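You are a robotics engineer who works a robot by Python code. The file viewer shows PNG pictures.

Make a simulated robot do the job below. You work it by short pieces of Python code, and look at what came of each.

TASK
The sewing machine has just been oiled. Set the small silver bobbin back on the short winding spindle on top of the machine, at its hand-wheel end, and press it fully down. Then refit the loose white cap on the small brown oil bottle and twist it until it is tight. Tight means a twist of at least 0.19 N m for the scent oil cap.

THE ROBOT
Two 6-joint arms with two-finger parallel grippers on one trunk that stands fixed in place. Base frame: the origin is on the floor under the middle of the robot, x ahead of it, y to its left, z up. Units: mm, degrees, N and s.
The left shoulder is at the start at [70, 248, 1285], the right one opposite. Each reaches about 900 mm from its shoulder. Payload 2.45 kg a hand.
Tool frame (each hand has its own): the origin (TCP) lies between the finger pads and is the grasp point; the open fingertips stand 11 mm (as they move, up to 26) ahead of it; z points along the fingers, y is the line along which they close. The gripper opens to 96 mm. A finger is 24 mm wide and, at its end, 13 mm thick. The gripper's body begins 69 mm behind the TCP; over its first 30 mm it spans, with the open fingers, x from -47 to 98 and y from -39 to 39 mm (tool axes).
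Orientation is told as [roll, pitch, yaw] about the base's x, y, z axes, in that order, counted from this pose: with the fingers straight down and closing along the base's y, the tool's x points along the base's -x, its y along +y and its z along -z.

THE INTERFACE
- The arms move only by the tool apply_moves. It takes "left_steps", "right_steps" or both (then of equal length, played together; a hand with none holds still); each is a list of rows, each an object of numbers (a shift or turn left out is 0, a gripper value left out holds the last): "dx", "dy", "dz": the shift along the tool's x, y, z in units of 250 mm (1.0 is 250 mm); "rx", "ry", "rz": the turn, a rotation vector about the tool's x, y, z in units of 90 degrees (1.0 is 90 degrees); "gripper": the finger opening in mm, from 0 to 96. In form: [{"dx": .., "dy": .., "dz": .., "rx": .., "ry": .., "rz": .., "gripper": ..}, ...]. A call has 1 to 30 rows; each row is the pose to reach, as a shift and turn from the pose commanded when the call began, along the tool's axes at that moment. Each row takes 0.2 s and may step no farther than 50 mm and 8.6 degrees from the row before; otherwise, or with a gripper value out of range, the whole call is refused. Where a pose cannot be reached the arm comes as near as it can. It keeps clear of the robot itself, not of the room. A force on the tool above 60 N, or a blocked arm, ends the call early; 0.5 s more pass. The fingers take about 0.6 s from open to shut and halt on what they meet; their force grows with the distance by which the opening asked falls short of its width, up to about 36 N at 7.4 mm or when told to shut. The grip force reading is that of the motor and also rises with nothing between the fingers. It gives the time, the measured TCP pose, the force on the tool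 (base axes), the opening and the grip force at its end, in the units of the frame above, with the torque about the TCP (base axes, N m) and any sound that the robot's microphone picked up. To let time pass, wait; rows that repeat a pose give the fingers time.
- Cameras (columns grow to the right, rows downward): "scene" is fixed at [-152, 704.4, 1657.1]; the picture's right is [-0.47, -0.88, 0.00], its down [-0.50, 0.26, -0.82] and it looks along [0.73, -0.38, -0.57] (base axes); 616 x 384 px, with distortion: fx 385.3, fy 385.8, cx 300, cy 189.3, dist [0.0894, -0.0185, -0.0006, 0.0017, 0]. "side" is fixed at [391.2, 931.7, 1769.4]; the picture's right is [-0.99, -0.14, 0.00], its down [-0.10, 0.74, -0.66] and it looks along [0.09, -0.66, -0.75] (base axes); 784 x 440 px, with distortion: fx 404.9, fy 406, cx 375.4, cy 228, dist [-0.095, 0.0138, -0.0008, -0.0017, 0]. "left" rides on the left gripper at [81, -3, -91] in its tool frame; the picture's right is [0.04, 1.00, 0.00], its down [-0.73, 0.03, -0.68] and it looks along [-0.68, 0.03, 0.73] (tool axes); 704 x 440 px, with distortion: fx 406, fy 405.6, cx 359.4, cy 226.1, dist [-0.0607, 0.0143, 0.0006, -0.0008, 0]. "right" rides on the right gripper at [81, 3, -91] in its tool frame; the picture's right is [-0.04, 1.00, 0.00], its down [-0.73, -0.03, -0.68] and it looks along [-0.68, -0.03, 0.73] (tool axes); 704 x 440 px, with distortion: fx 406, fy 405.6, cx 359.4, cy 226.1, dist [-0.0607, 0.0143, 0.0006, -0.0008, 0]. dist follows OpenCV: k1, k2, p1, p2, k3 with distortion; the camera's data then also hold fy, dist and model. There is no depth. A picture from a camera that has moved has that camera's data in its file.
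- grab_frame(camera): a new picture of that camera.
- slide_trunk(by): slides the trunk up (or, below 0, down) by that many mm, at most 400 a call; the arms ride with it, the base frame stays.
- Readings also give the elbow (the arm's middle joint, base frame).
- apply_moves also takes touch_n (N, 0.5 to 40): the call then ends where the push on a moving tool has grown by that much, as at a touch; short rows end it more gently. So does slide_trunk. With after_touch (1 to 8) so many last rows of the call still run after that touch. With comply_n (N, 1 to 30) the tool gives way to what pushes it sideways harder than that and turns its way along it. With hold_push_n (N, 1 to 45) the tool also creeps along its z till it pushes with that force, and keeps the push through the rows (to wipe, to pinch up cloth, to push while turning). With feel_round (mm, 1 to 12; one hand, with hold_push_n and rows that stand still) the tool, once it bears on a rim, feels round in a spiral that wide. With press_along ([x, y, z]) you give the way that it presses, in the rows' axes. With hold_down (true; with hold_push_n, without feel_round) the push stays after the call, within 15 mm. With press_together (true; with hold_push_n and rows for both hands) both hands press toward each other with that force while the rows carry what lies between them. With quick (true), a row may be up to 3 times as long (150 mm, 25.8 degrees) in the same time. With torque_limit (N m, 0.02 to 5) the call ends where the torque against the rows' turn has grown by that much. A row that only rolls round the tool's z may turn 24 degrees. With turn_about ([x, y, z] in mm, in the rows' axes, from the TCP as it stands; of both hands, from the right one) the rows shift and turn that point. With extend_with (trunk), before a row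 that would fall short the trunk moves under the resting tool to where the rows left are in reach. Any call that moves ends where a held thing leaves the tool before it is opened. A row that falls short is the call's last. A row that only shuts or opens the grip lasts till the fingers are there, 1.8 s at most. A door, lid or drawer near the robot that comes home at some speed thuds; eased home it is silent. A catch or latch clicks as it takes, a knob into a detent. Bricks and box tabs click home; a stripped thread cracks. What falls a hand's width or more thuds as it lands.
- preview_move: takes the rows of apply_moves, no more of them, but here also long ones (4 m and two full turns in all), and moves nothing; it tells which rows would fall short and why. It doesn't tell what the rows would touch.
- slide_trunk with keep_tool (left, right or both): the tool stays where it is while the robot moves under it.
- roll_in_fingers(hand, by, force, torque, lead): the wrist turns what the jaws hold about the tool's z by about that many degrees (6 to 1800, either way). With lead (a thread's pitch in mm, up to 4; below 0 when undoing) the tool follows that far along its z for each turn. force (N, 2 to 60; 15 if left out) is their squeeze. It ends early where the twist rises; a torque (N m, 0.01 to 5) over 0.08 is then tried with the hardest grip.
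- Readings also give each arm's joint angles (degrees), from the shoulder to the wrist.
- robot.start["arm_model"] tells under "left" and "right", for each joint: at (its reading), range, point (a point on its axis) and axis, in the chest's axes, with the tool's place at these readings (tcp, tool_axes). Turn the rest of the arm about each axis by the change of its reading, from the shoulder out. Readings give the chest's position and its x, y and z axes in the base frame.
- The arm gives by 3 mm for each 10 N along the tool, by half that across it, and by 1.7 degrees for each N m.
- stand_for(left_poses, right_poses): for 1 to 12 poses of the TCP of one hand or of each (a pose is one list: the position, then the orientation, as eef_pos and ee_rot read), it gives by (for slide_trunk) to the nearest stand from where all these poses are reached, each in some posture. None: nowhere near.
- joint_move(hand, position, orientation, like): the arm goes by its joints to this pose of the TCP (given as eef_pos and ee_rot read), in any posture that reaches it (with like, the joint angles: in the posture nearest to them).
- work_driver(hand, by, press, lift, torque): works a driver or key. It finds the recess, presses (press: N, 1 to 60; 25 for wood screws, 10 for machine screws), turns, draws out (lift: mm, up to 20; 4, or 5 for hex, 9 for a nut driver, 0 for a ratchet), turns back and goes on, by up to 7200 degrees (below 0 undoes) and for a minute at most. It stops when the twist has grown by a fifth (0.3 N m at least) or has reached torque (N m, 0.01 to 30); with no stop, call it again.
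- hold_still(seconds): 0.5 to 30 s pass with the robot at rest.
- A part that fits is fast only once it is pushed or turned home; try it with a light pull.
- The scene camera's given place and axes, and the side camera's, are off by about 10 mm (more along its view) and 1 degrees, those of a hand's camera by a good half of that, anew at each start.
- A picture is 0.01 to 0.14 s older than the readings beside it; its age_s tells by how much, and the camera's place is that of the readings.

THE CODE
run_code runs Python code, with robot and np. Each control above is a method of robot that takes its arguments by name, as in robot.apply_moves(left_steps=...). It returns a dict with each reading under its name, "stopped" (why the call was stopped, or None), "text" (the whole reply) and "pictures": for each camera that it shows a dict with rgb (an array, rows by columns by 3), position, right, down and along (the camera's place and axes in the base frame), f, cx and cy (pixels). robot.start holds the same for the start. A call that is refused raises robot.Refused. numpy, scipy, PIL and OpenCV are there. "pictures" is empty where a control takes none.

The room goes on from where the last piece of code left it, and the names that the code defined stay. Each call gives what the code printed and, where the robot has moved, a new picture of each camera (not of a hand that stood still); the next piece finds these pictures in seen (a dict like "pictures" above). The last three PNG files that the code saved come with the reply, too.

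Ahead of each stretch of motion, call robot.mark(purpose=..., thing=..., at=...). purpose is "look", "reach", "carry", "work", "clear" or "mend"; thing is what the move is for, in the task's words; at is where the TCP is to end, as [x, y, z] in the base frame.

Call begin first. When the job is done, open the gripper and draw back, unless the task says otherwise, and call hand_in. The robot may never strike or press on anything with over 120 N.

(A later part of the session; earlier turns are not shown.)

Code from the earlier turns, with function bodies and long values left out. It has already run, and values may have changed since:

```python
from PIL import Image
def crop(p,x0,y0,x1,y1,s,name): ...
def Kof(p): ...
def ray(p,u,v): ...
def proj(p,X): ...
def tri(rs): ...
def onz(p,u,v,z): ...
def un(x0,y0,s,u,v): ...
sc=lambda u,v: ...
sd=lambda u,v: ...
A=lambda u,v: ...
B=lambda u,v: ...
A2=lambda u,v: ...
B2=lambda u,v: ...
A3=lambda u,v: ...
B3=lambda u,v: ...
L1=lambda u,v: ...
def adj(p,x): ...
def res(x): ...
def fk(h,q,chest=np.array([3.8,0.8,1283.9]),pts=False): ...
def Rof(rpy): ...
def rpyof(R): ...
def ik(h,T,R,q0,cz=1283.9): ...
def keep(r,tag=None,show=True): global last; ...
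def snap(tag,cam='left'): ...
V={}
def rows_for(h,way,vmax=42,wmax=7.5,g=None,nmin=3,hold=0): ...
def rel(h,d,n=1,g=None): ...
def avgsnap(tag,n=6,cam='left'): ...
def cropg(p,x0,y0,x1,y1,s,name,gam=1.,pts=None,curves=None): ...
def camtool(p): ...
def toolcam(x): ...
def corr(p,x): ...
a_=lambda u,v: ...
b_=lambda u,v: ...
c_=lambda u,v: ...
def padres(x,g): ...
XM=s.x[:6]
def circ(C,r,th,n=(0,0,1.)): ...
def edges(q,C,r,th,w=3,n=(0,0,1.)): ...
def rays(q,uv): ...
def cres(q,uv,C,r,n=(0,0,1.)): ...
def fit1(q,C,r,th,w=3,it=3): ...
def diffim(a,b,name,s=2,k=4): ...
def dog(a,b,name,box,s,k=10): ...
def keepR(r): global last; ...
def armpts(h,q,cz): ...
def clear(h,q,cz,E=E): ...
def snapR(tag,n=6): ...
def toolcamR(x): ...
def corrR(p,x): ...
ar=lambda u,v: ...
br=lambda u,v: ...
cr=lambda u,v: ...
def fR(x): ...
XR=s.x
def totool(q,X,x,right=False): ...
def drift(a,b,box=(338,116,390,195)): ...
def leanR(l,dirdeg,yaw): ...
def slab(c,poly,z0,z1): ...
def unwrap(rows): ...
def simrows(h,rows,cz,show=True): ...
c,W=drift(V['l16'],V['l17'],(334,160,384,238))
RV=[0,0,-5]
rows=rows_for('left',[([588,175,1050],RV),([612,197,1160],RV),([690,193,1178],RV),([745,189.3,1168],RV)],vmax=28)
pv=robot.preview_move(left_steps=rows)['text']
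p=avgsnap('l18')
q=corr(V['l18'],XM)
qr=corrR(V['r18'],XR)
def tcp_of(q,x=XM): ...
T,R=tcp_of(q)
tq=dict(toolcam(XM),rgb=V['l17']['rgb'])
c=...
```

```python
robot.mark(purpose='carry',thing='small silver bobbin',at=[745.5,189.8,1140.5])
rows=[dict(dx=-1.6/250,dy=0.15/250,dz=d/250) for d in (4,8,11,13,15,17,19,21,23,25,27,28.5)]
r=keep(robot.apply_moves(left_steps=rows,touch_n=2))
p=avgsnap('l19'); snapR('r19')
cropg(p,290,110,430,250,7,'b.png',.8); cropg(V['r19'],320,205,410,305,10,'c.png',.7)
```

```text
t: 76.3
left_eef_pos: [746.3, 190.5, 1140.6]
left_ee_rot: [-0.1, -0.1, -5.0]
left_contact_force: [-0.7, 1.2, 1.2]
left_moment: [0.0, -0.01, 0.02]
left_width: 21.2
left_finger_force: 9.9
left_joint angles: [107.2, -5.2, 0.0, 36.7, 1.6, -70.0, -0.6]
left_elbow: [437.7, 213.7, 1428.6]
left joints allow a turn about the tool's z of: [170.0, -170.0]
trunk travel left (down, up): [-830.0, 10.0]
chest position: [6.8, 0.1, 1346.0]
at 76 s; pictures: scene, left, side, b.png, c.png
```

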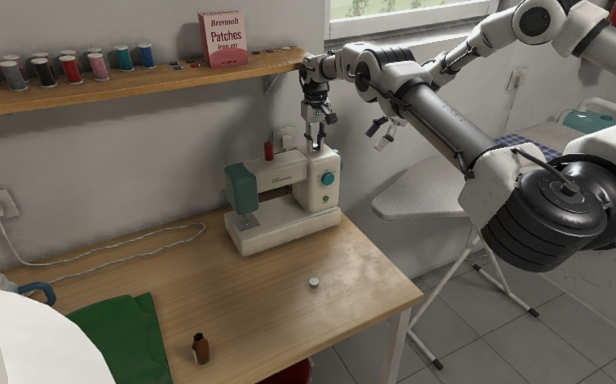

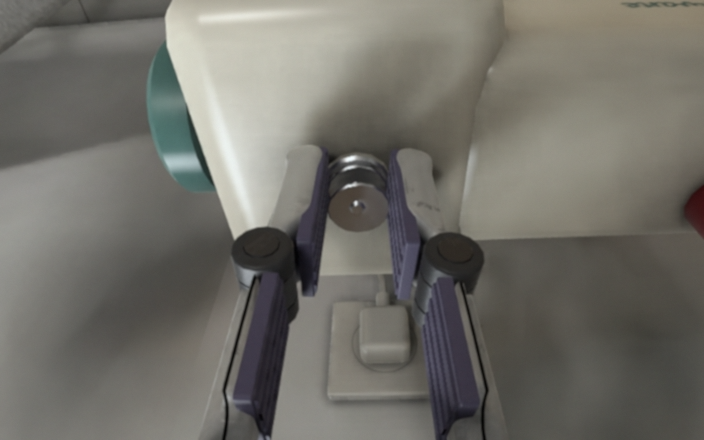

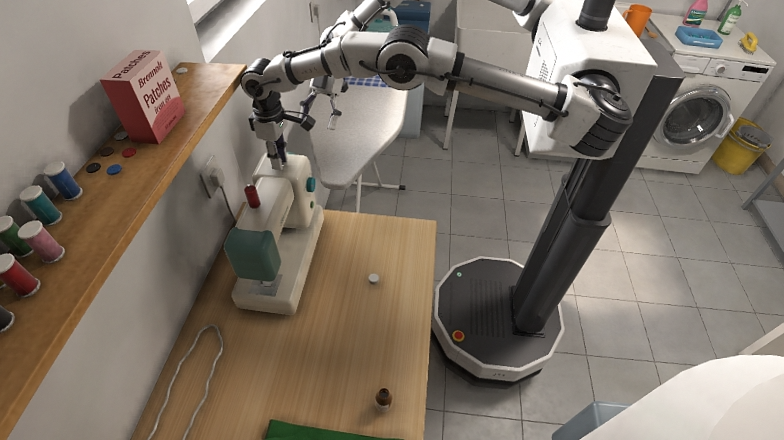

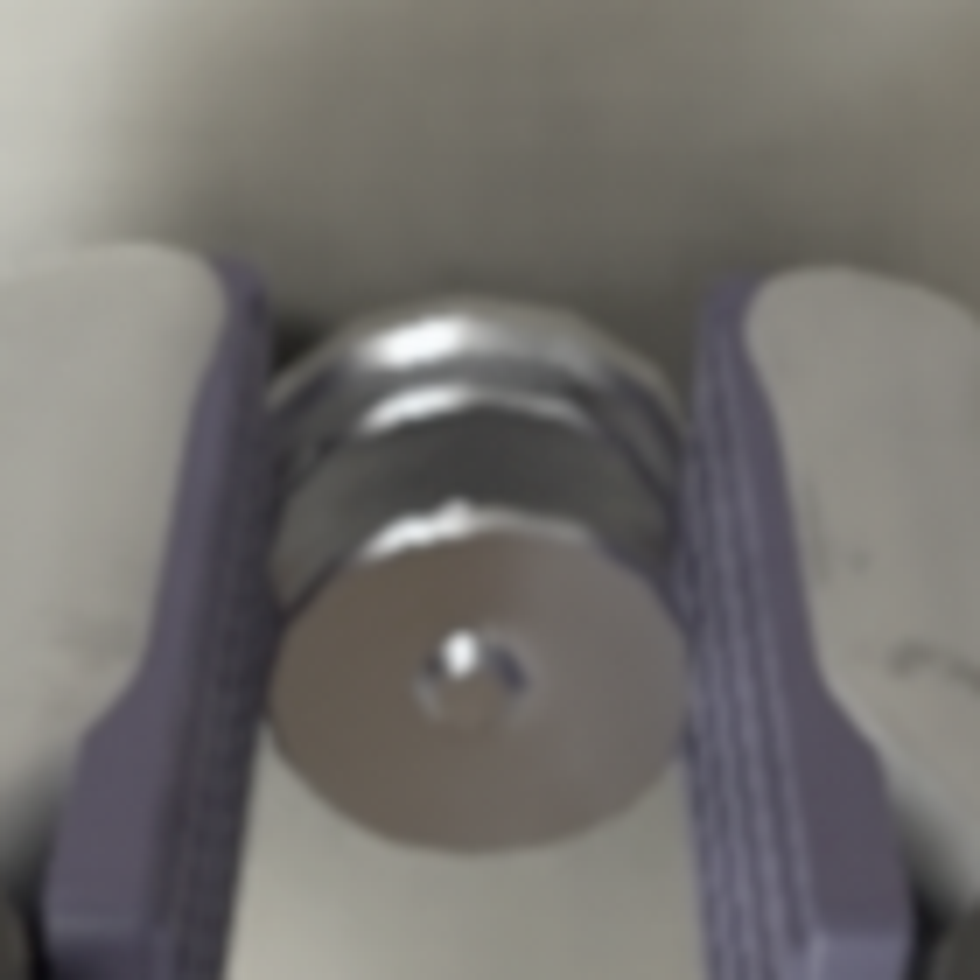

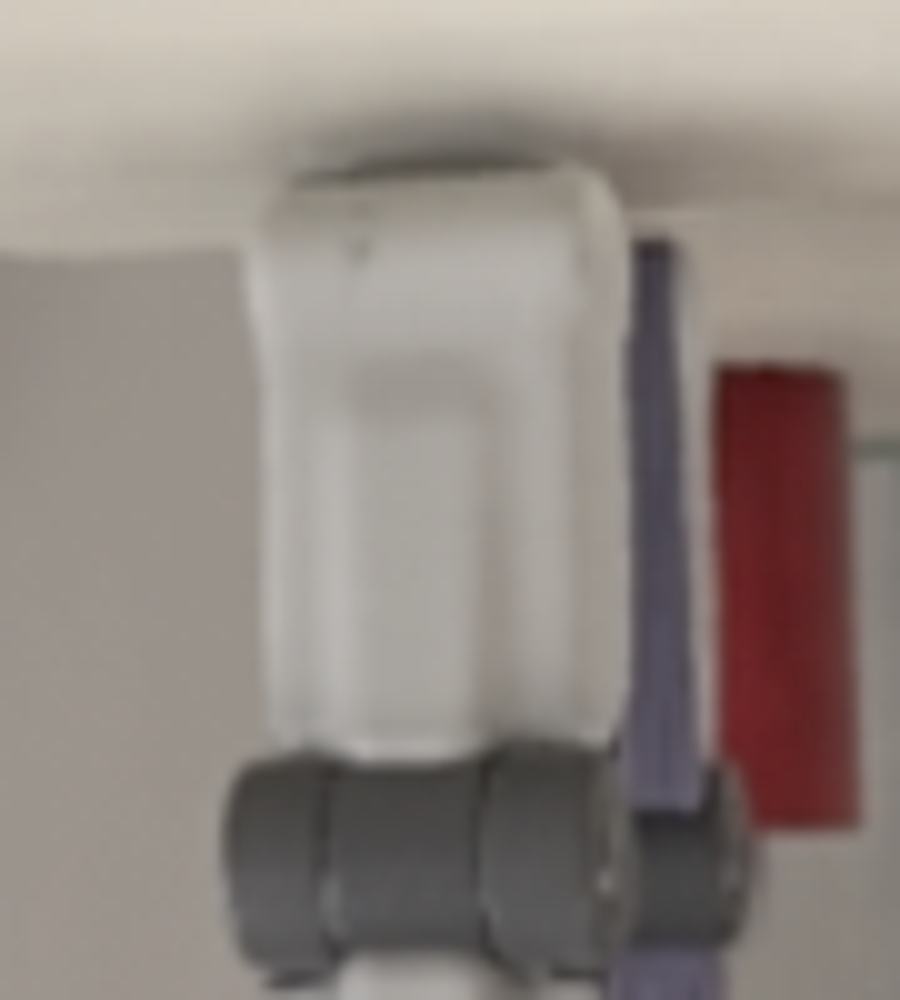

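```python
robot.mark(purpose='work',thing='small silver bobbin',at=[746,190,1139.5])
r=keep(robot.apply_moves(left_steps=[dict(dz=0.)]*7,hold_push_n=14))
p=avgsnap('l20'); snapR('r20')
cropg(p,290,110,430,250,7,'b.png',.8); cropg(V['r20'],320,205,410,305,10,'c.png',.7)
```

```text
t: 77.9
left_eef_pos: [746.2, 190.3, 1140.1]
left_ee_rot: [0.0, -0.6, -5.0]
left_contact_force: [1.1, 1.3, 13.3]
left_mean force: [1.0, 0.93, 11.62]
left_moment: [0.06, -0.06, -0.04]
left_width: 21.2
left_finger_force: 10.1
left_joint angles: [107.0, -5.2, 0.0, 36.7, 1.5, -69.5, -0.5]
left_elbow: [435.7, 215.7, 1424.0]
left joints allow a turn about the tool's z of: [170.0, -170.0]
trunk travel left (down, up): [-830.0, 10.0]
chest position: [5.4, 0.8, 1345.2]
at 78 s; pictures: scene, side, b.png, c.png
```

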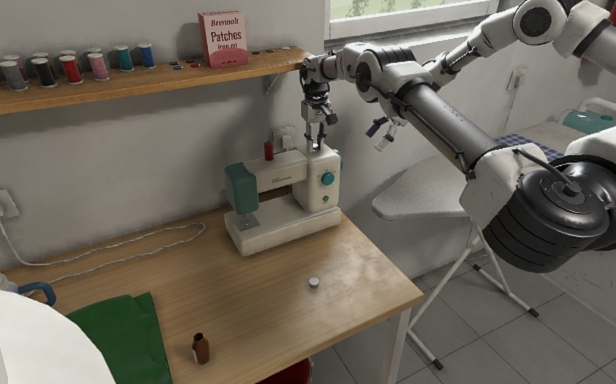

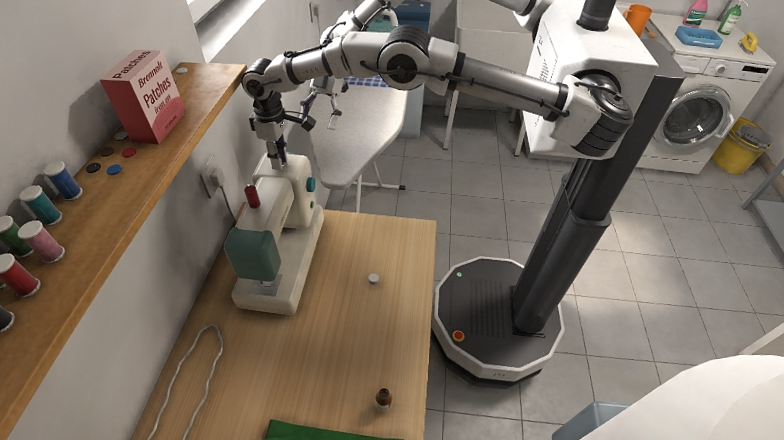

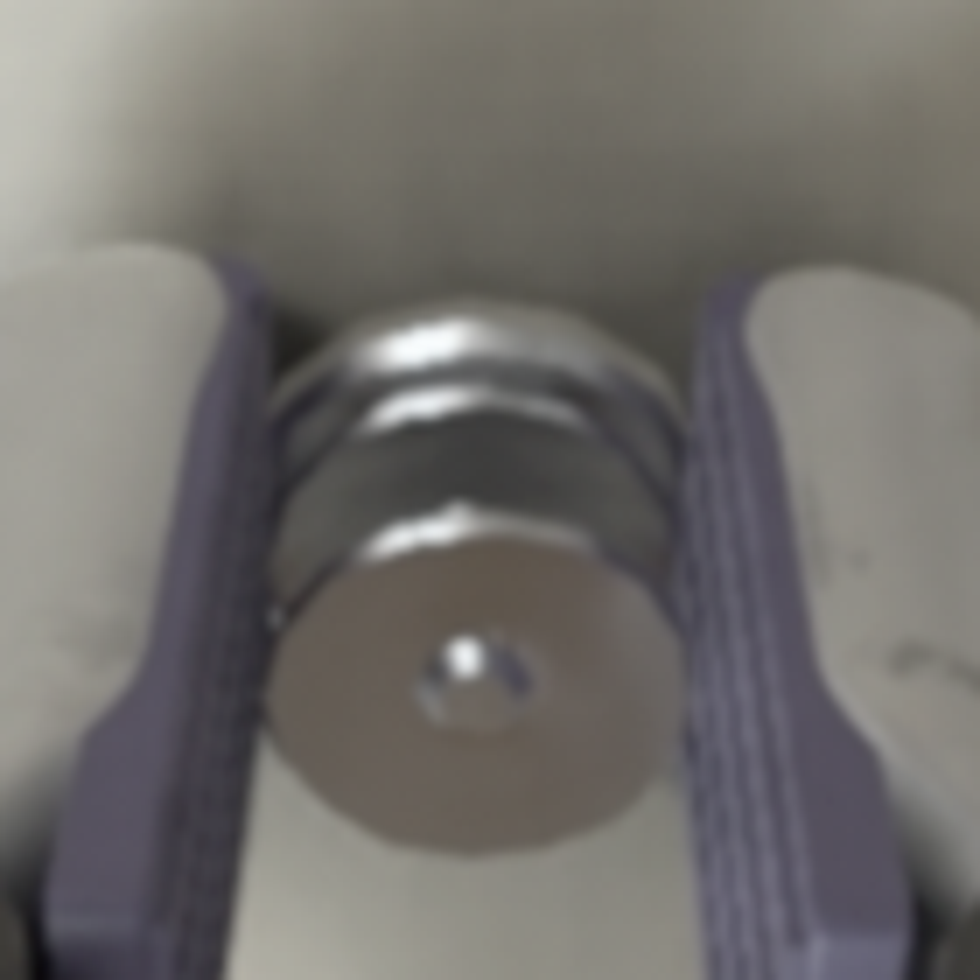

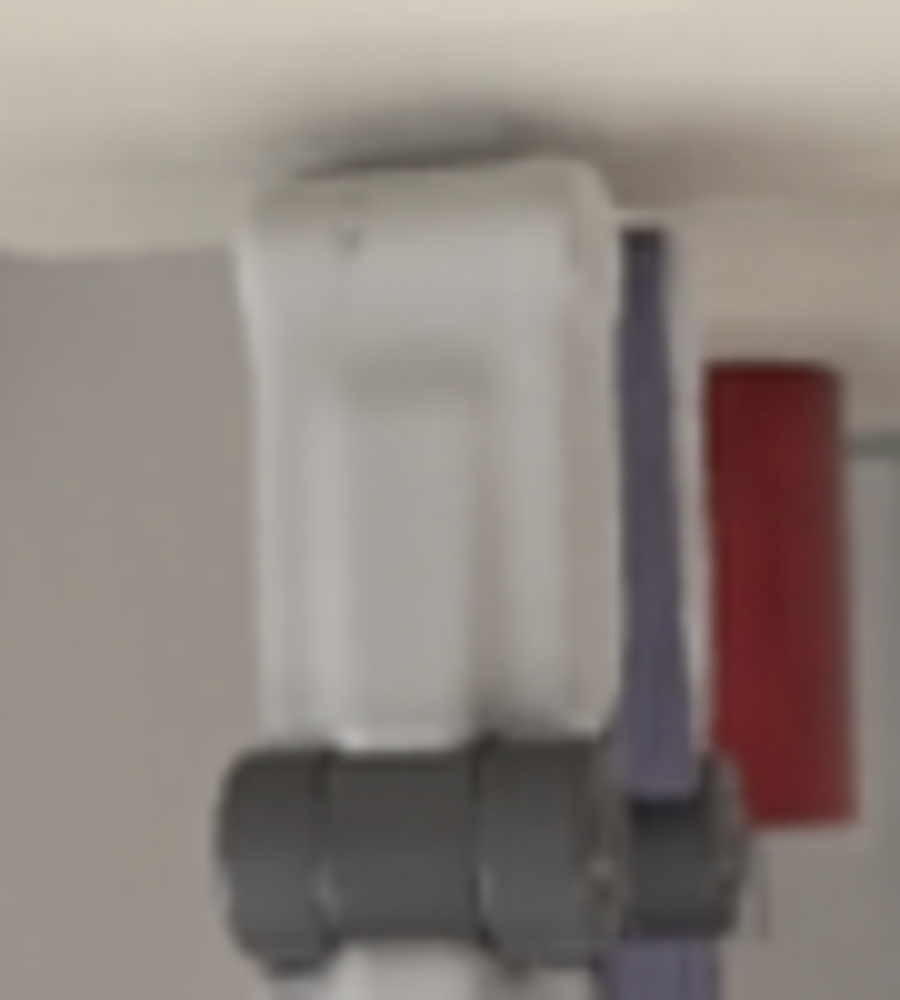

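```python
r=keep(robot.apply_moves(left_steps=[dict(dz=-2/250)]+[dict(dz=-4.2/250)]*4))
fz=r['left_contact_force'][2]
d=max(0.5,(fz+2.5)*0.33); print('next',d)
if fz>-1.5: r=keep(robot.apply_moves(left_steps=[dict(dz=-d/250)]*5))
p=avgsnap('l21'); snapR('r21')
cropg(p,290,110,430,250,7,'b.png',.8); cropg(V['r21'],320,205,410,305,10,'c.png',.7)
```

```text
t: 79.0
left_eef_pos: [746.3, 190.4, 1140.2]
left_ee_rot: [-0.1, -0.5, -5.0]
left_contact_force: [0.4, -0.6, 8.3]
left_mean force: [0.08, -0.3, 8.27]
left_moment: [0.04, -0.09, 0.01]
left_width: 21.2
left_finger_force: 9.7
left_joint angles: [107.1, -5.2, 0.0, 36.8, 1.6, -69.7, -0.6]
left_elbow: [437.3, 214.2, 1429.0]
left joints allow a turn about the tool's z of: [170.0, -170.0]
trunk travel left (down, up): [-830.0, 10.0]
chest position: [6.0, 0.2, 1345.6]
next 3.5640000000000005
t: 80.1
left_eef_pos: [748.1, 189.1, 1140.4]
left_ee_rot: [-0.1, -0.2, -4.9]
left_contact_force: [-0.3, -0.5, 0.7]
left_mean force: [-0.3, -0.58, 0.9]
left_moment: [0.0, 0.01, 0.02]
left_width: 21.2
left_finger_force: 9.6
left_joint angles: [106.9, -5.1, 0.0, 36.1, 1.7, -70.4, -0.6]
left_elbow: [439.6, 217.3, 1425.1]
left joints allow a turn about the tool's z of: [170.0, -170.0]
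trunk travel left (down, up): [-830.0, 10.0]
chest position: [7.1, -1.0, 1344.9]
at 80 s; pictures: scene, side, b.png, c.png
```

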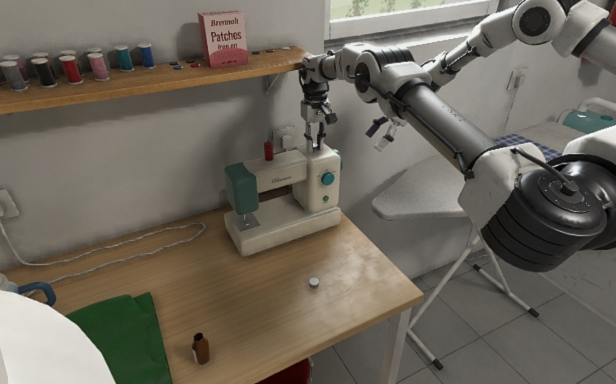

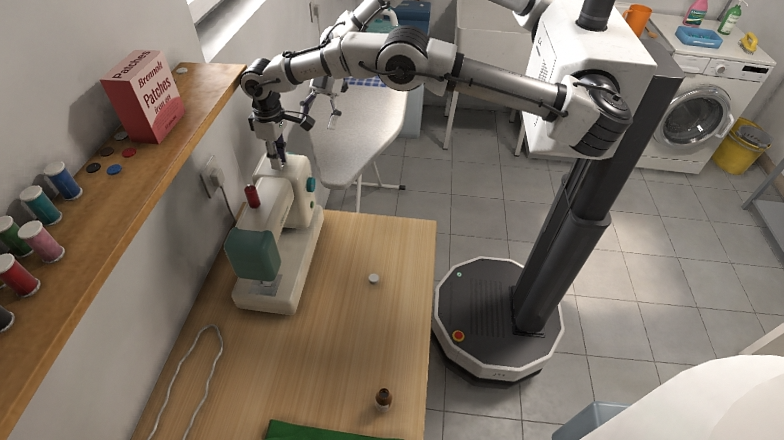

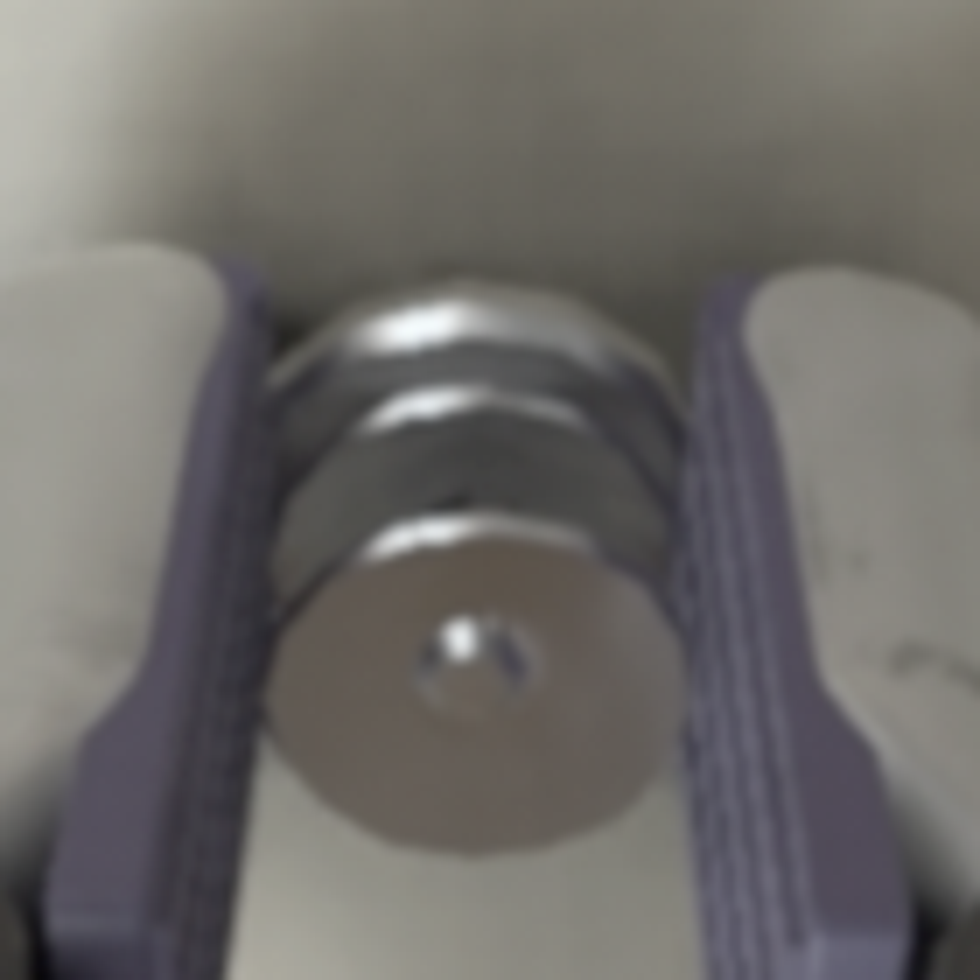

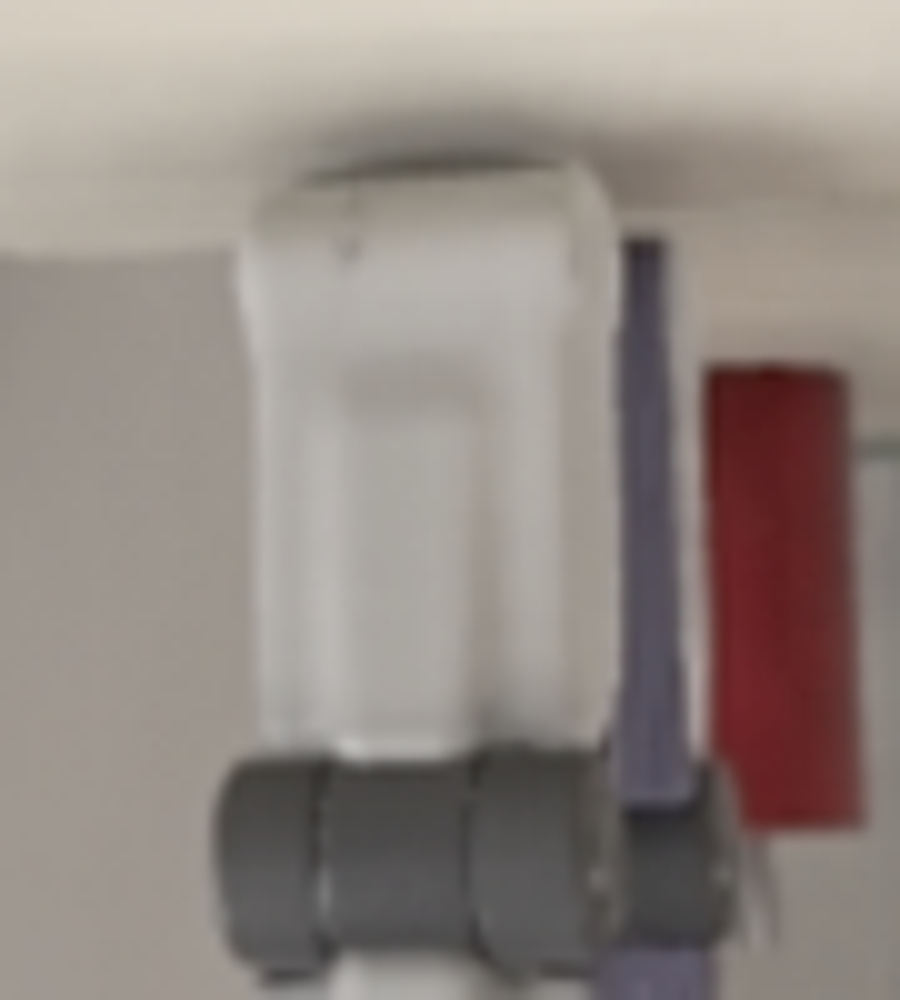

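```python
r=keep(robot.apply_moves(left_steps=[dict(dx=0.7/250,dz=-1.6/250)]*5))
p=avgsnap('l22'); snapR('r22')
cropg(p,290,110,430,250,7,'b.png',.8); cropg(V['r22'],320,205,410,305,10,'c.png',.7)
```

```text
t: 81.2
left_eef_pos: [746.8, 190.3, 1142.8]
left_ee_rot: [-0.1, -0.1, -4.9]
left_contact_force: [-0.7, -0.5, 0.2]
left_mean force: [-0.02, -0.11, -0.19]
left_moment: [-0.02, 0.0, 0.02]
left_width: 21.2
left_finger_force: 9.3
left_joint angles: [107.3, -5.2, 0.0, 36.5, 1.7, -70.3, -0.6]
left_elbow: [435.0, 212.5, 1424.0]
left joints allow a turn about the tool's z of: [170.0, -170.0]
trunk travel left (down, up): [-830.0, 10.0]
chest position: [7.2, -0.8, 1345.0]
at 81 s; pictures: scene, side, b.png, c.png
```

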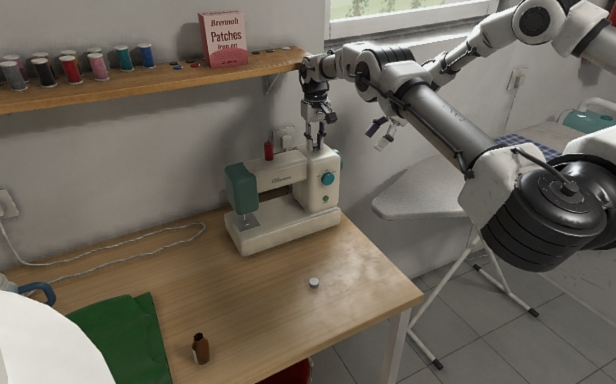

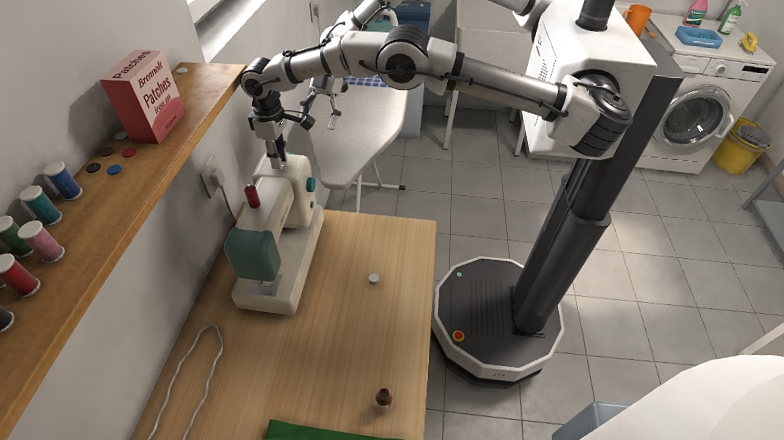

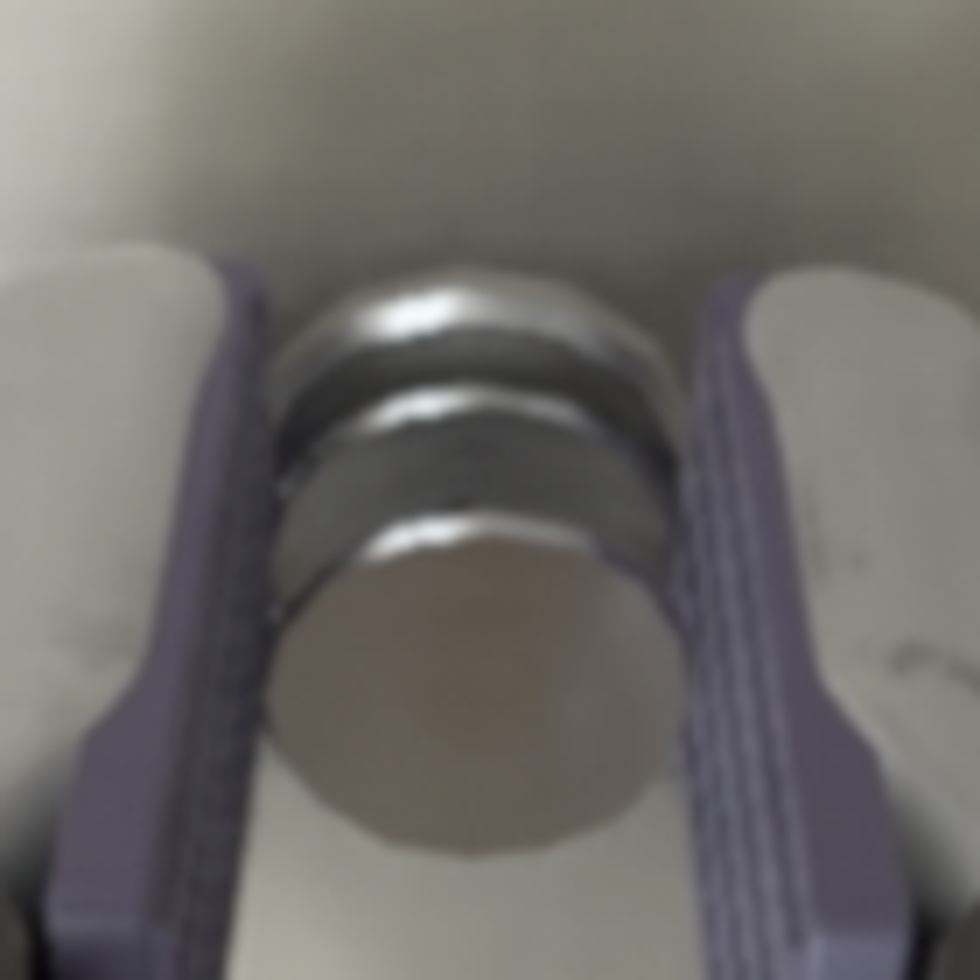

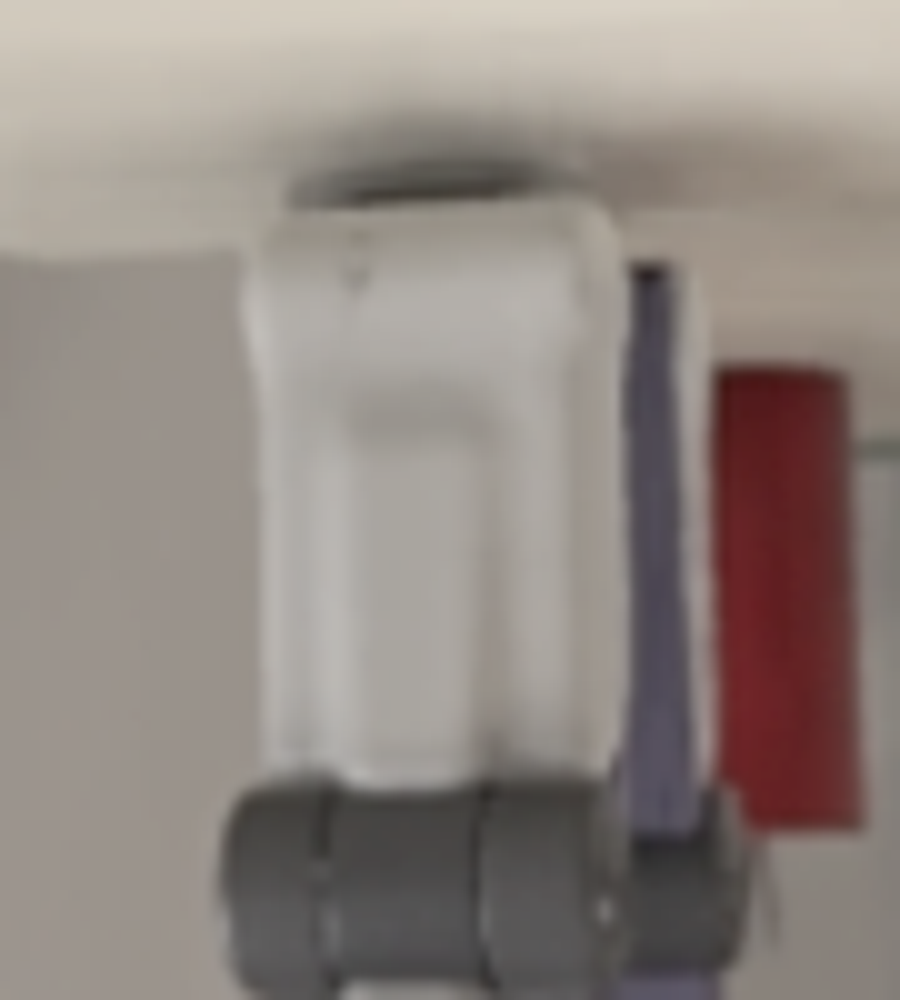

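```python
def enh(p,cx,cy,R=36,s=6):
    a=p['rgb'][cy-R:cy+R,cx-R:cx+R].astype(float); yy,xx=np.mgrid[-R:R,-R:R]; m=(xx/26)**2+(yy/17)**2<1
    mu=a[m].mean(0); sdv=a[m].std(0).mean()
    return np.array(Image.fromarray(np.clip(128+(a-mu)/sdv*45,0,255).astype(np.uint8)).resize((2*R*s,2*R*s),Image.BICUBIC))
Image.fromarray(np.vstack([np.hstack([enh(V['v3'],359,159),enh(V['v4'],360,184),enh(V['v5'],358,184)]),np.hstack([enh(V['l14'],358,170),enh(V['l17'],359,208),enh(V['l22'],358,208)]),np.hstack([enh(V['r9'],362,164),enh(V['r12'],362,163),enh(V['r13'],362,153)])])).save('a.png')
```

```text
at 81 s; pictures: a.png
```

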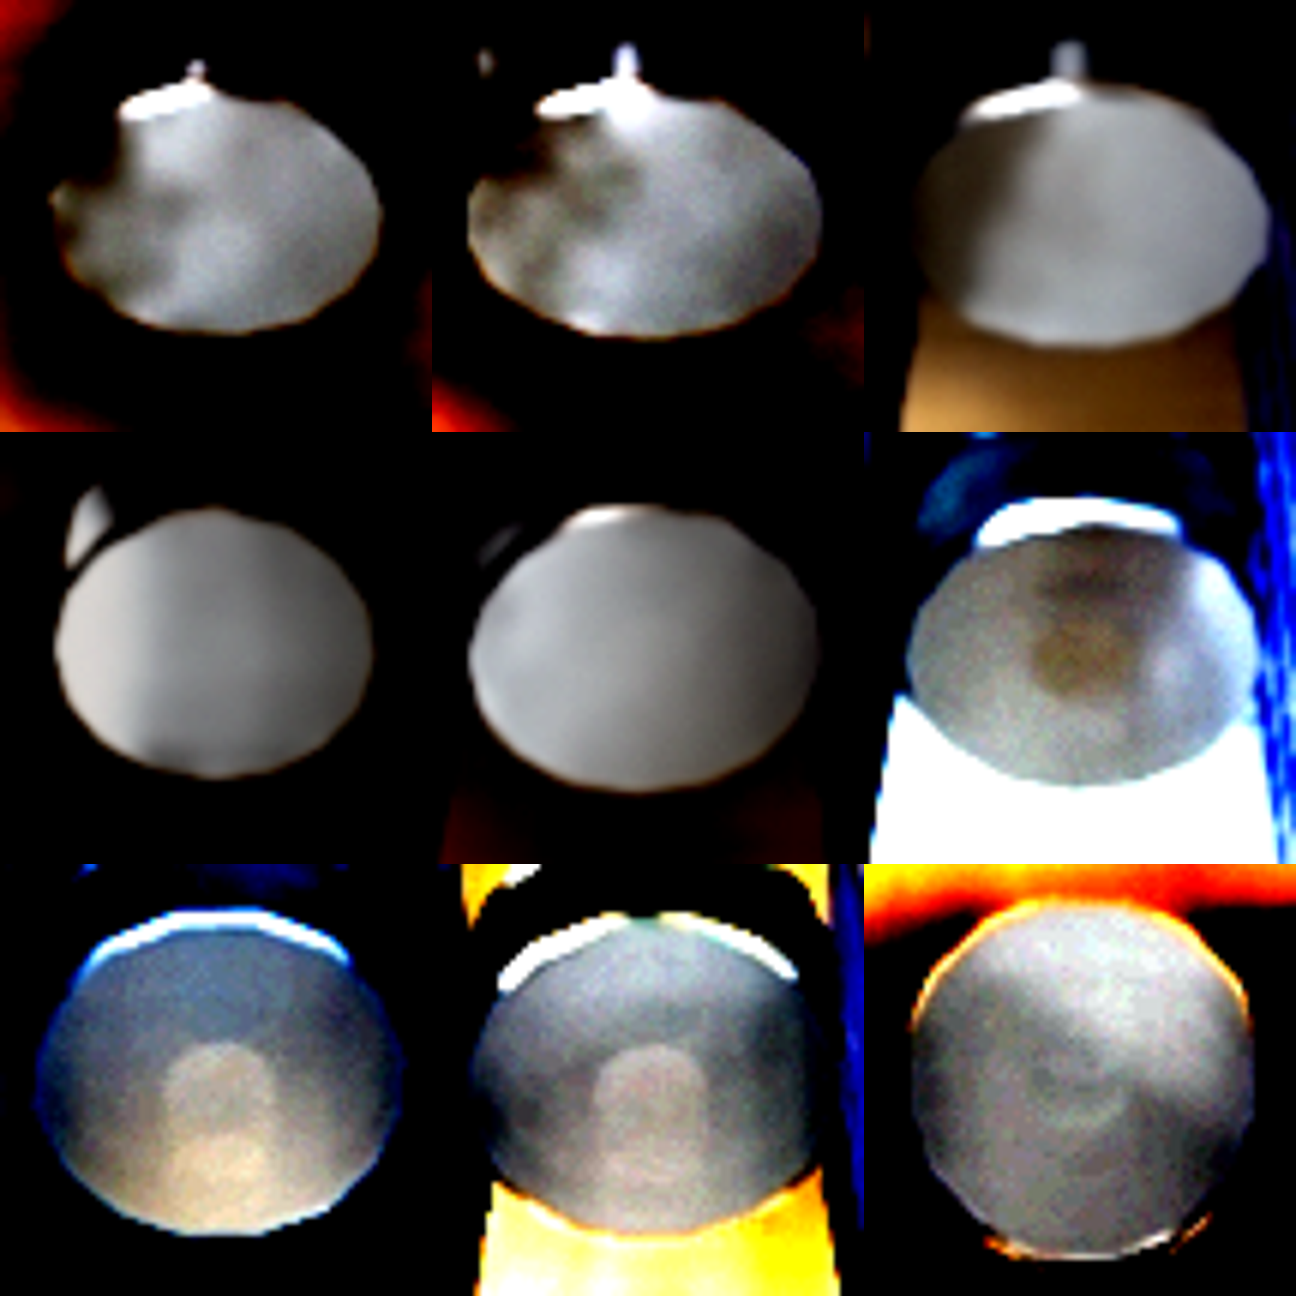

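```python
robot.mark(purpose='work',thing='small silver bobbin',at=[745.3,190.2,1140])
r=keep(robot.apply_moves(left_steps=[dict(dx=.6/250,dz=-6/250),dict(dx=1.2/250,dz=-15/250),dict(dx=1.2/250,dz=-21/250)]),show=False)
print(r['left_eef_pos'],r['left_contact_force'],r['stopped'])
r=keep(robot.apply_moves(left_steps=[dict(dz=d/250) for d in (4,8,11,14,17,20,22,24,25.5)],touch_n=3))
p=avgsnap('l23'); snapR('r23')
cropg(p,320,145,400,240,11,'b.png',.8); cropg(V['r23'],320,205,410,305,10,'c.png',.7)
```

```text
[744.2, 190.6, 1163.2] [0.1, -0.3, -0.5] None
t: 84.9
left_eef_pos: [743.6, 190.5, 1141.9]
left_ee_rot: [-0.1, -0.2, -4.9]
left_contact_force: [0.5, 0.1, -0.9]
left_moment: [0.01, 0.0, 0.0]
left_width: 21.2
left_finger_force: 9.8
left_joint angles: [107.8, -5.1, 0.0, 38.0, 1.8, -69.3, -0.7]
left_elbow: [437.8, 213.0, 1430.5]
left joints allow a turn about the tool's z of: [170.0, -170.0]
trunk travel left (down, up): [-830.0, 10.0]
chest position: [7.2, -1.0, 1344.9]
stopped in row 9 (left hand): the force on the tool changed by as much as was asked; the commanded pose now lies on the row's line, as far along as the tool got
at 85 s; pictures: scene, side, b.png, c.png
```

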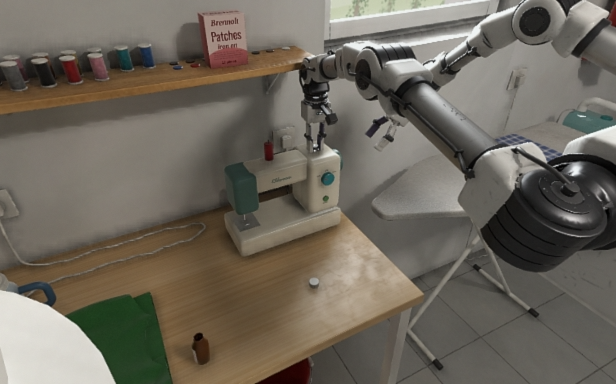

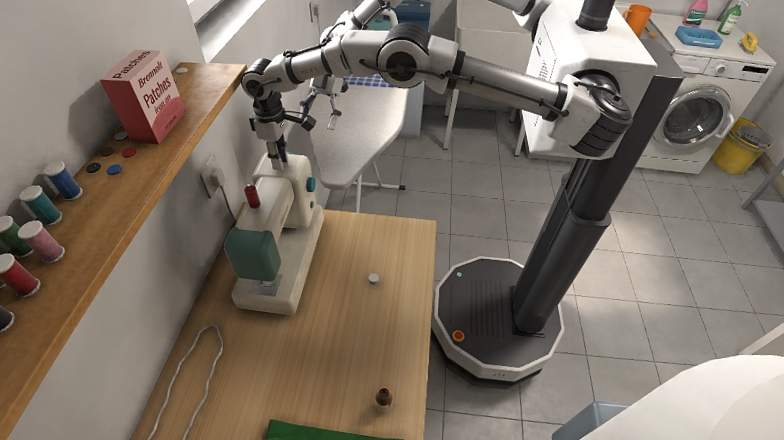

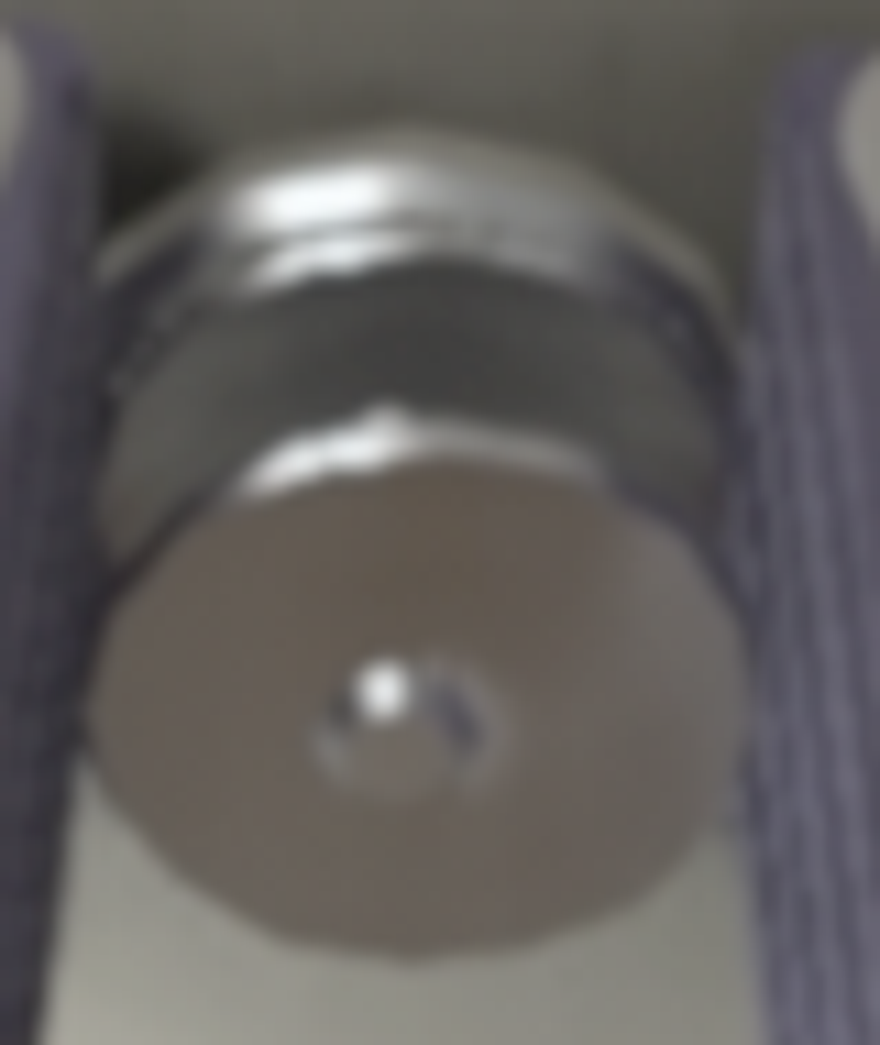

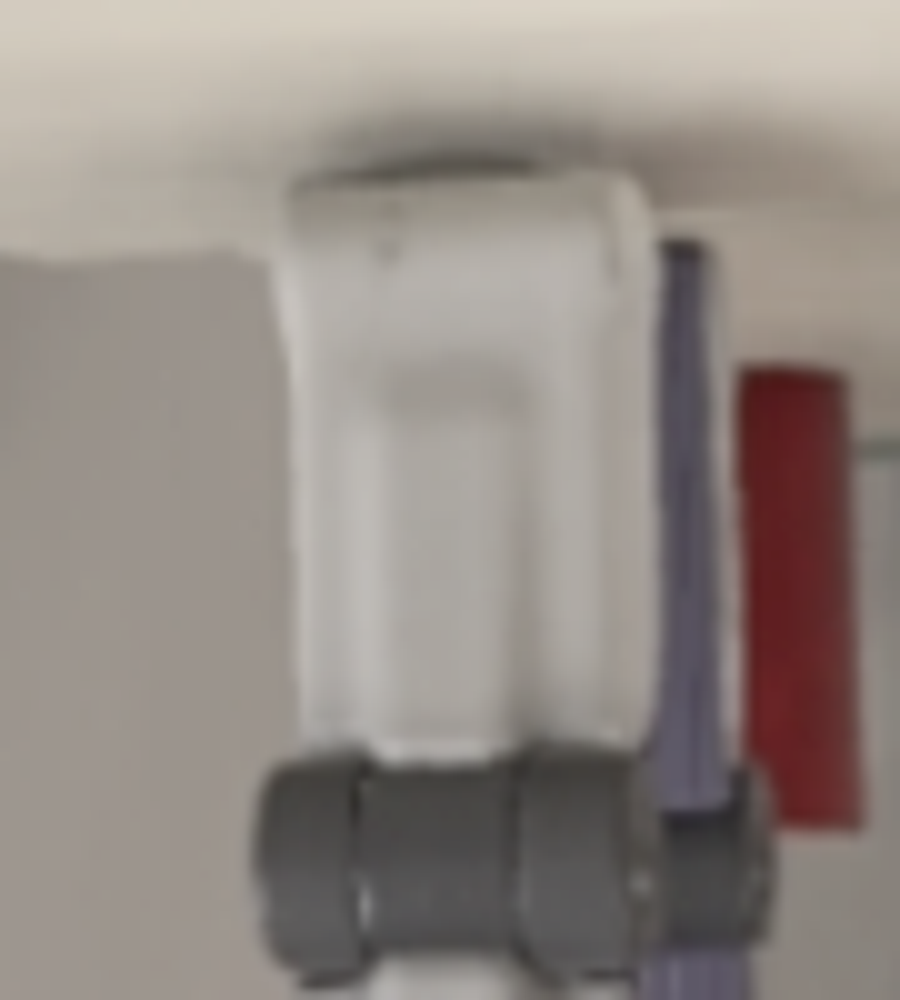

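```python
r=keep(robot.apply_moves(left_steps=[dict(gripper=25),dict(dz=-3.2/250,gripper=25),dict(dz=-3.2/250,gripper=25)]),show=False)
print(r['left_eef_pos'],r['left_contact_force'],r['stopped'])
p=avgsnap('l24'); cropg(p,320,140,400,235,9,'a.png',.8)
r=keep(robot.apply_moves(left_steps=[dict(gripper=15)]),show=False)
print(r['left_eef_pos'],r['left_contact_force'],r['left_width'],r['left_finger_force'])
r=keep(robot.apply_moves(left_steps=[dict(dz=0.)]*9,hold_push_n=22))
p=avgsnap('l25'); snapR('r25')
cropg(p,320,140,400,235,9,'b.png',.8); cropg(V['r25'],320,205,410,305,10,'c.png',.7)
```

```text
[745.7, 191.3, 1144.9] [0.4, -0.3, 1.2] None
[745.8, 190.8, 1145.1] [-0.2, 0.8, 0.0] 21.1 21.2
t: 89.3
left_eef_pos: [745.4, 191.1, 1140.6]
left_ee_rot: [0.0, -0.6, -4.9]
left_contact_force: [-1.5, -0.1, 21.5]
left_mean force: [-0.51, 0.11, 16.66]
left_moment: [-0.07, -0.09, -0.02]
left_width: 21.1
left_finger_force: 20.8
left_joint angles: [106.8, -5.1, 0.0, 36.4, 1.6, -69.7, -0.7]
left_elbow: [437.4, 214.5, 1423.4]
left joints allow a turn about the tool's z of: [170.0, -170.0]
trunk travel left (down, up): [-830.0, 10.0]
chest position: [2.2, -0.1, 1346.3]
at 89 s; pictures: scene, side, a.png, b.png, c.png
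```

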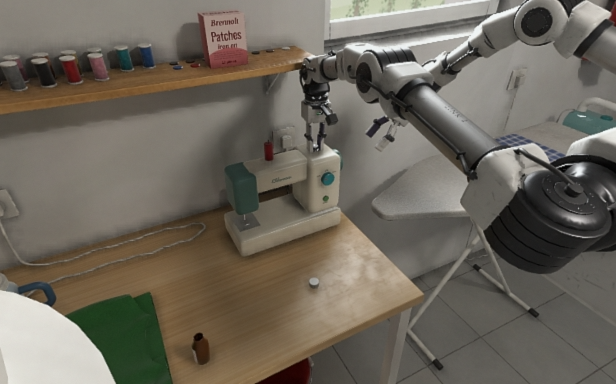

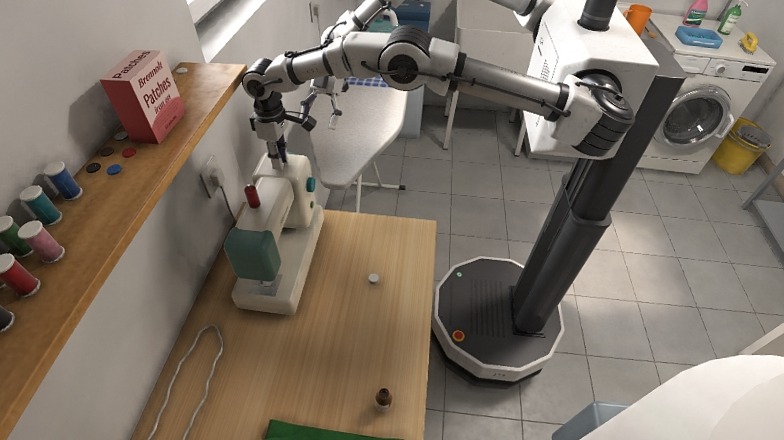

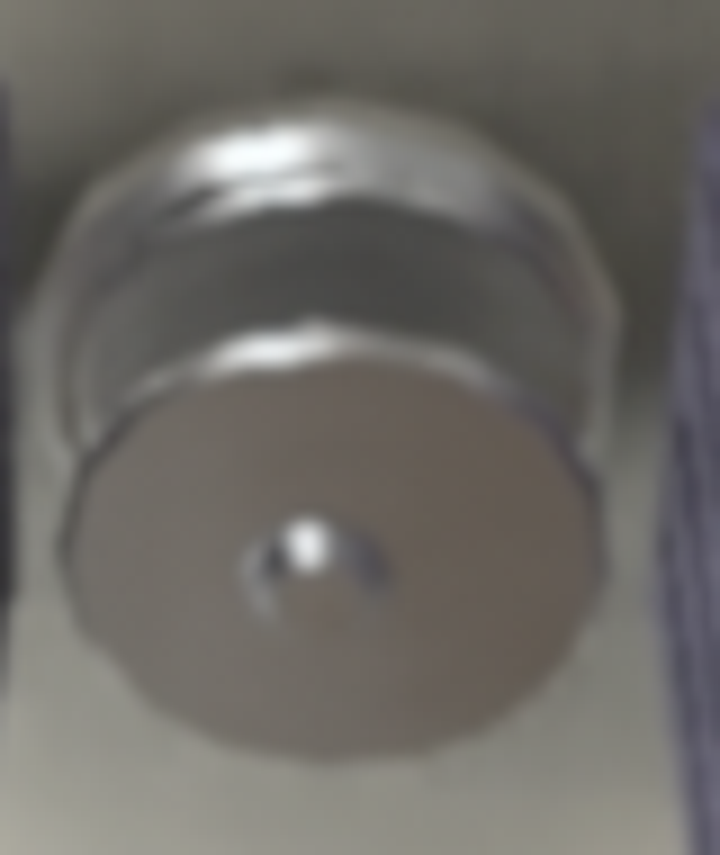

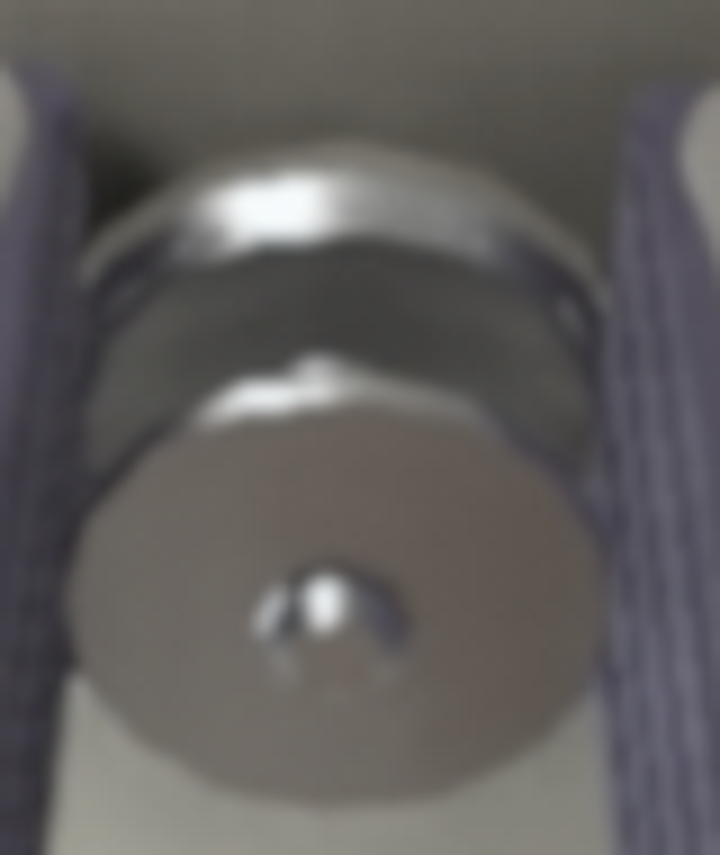

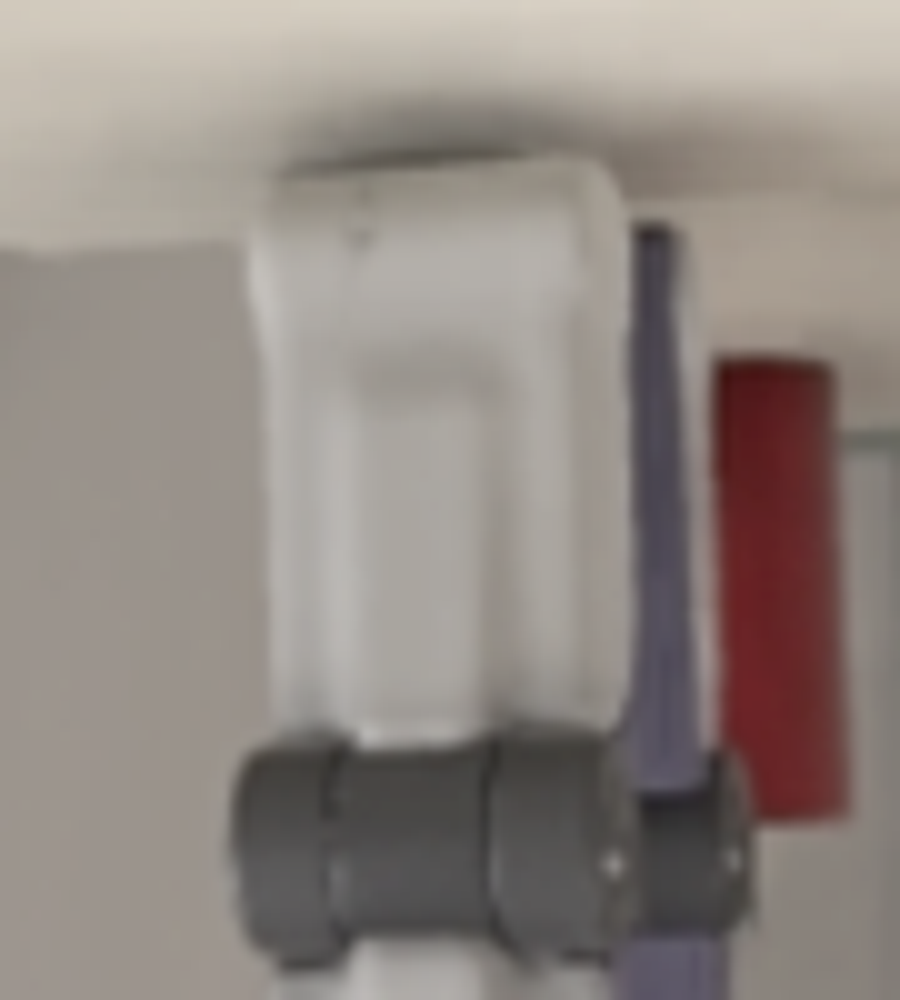

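```python
def brief(r): print(r['t'],r['left_eef_pos'],r['left_ee_rot'],'F',r['left_contact_force'],r.get('left_mean force'),'M',r['left_moment'],r['left_width'],r['left_finger_force'],r.get('heard'),r['stopped'])
r=keep(robot.apply_moves(left_steps=[dict(dz=-3/250,gripper=18.2),dict(dz=-6/250)]+[dict(dz=-9/250)]*3),show=False); brief(r)
for i in range(2):
    fz=r['left_mean force'][2]
    if fz<-1.2 or r['left_eef_pos'][2]>1142.6: break
    d=min(4,(fz+2)*0.48)
    r=keep(robot.apply_moves(left_steps=[dict(dz=-d/250)]*4),show=False); brief(r)
p=avgsnap('l26'); snapR('r26')
cropg(p,320,140,400,235,9,'b.png',.8); cropg(V['r26'],320,205,410,305,10,'c.png',.7)
```

```text
90.6 [745.4, 191.3, 1140.7] [0.0, -0.4, -5.0] F [0.3, -2.1, 7.7] [0.55, -1.29, 7.51] M [-0.04, -0.01, 0.0] 21.1 8.2 None None
91.4 [744.0, 190.5, 1141.2] [0.1, 0.0, -5.0] F [0.4, -0.1, 0.6] [0.09, 0.08, 0.52] M [0.0, 0.01, 0.02] 20.7 8.6 None None
92.3 [743.9, 191.3, 1142.7] [0.1, 0.0, -5.0] F [-0.2, -0.9, 0.2] [-0.11, 0.12, -0.03] M [0.02, 0.01, -0.02] 20.7 8.7 None None
at 92 s; pictures: scene, side, b.png, c.png
```

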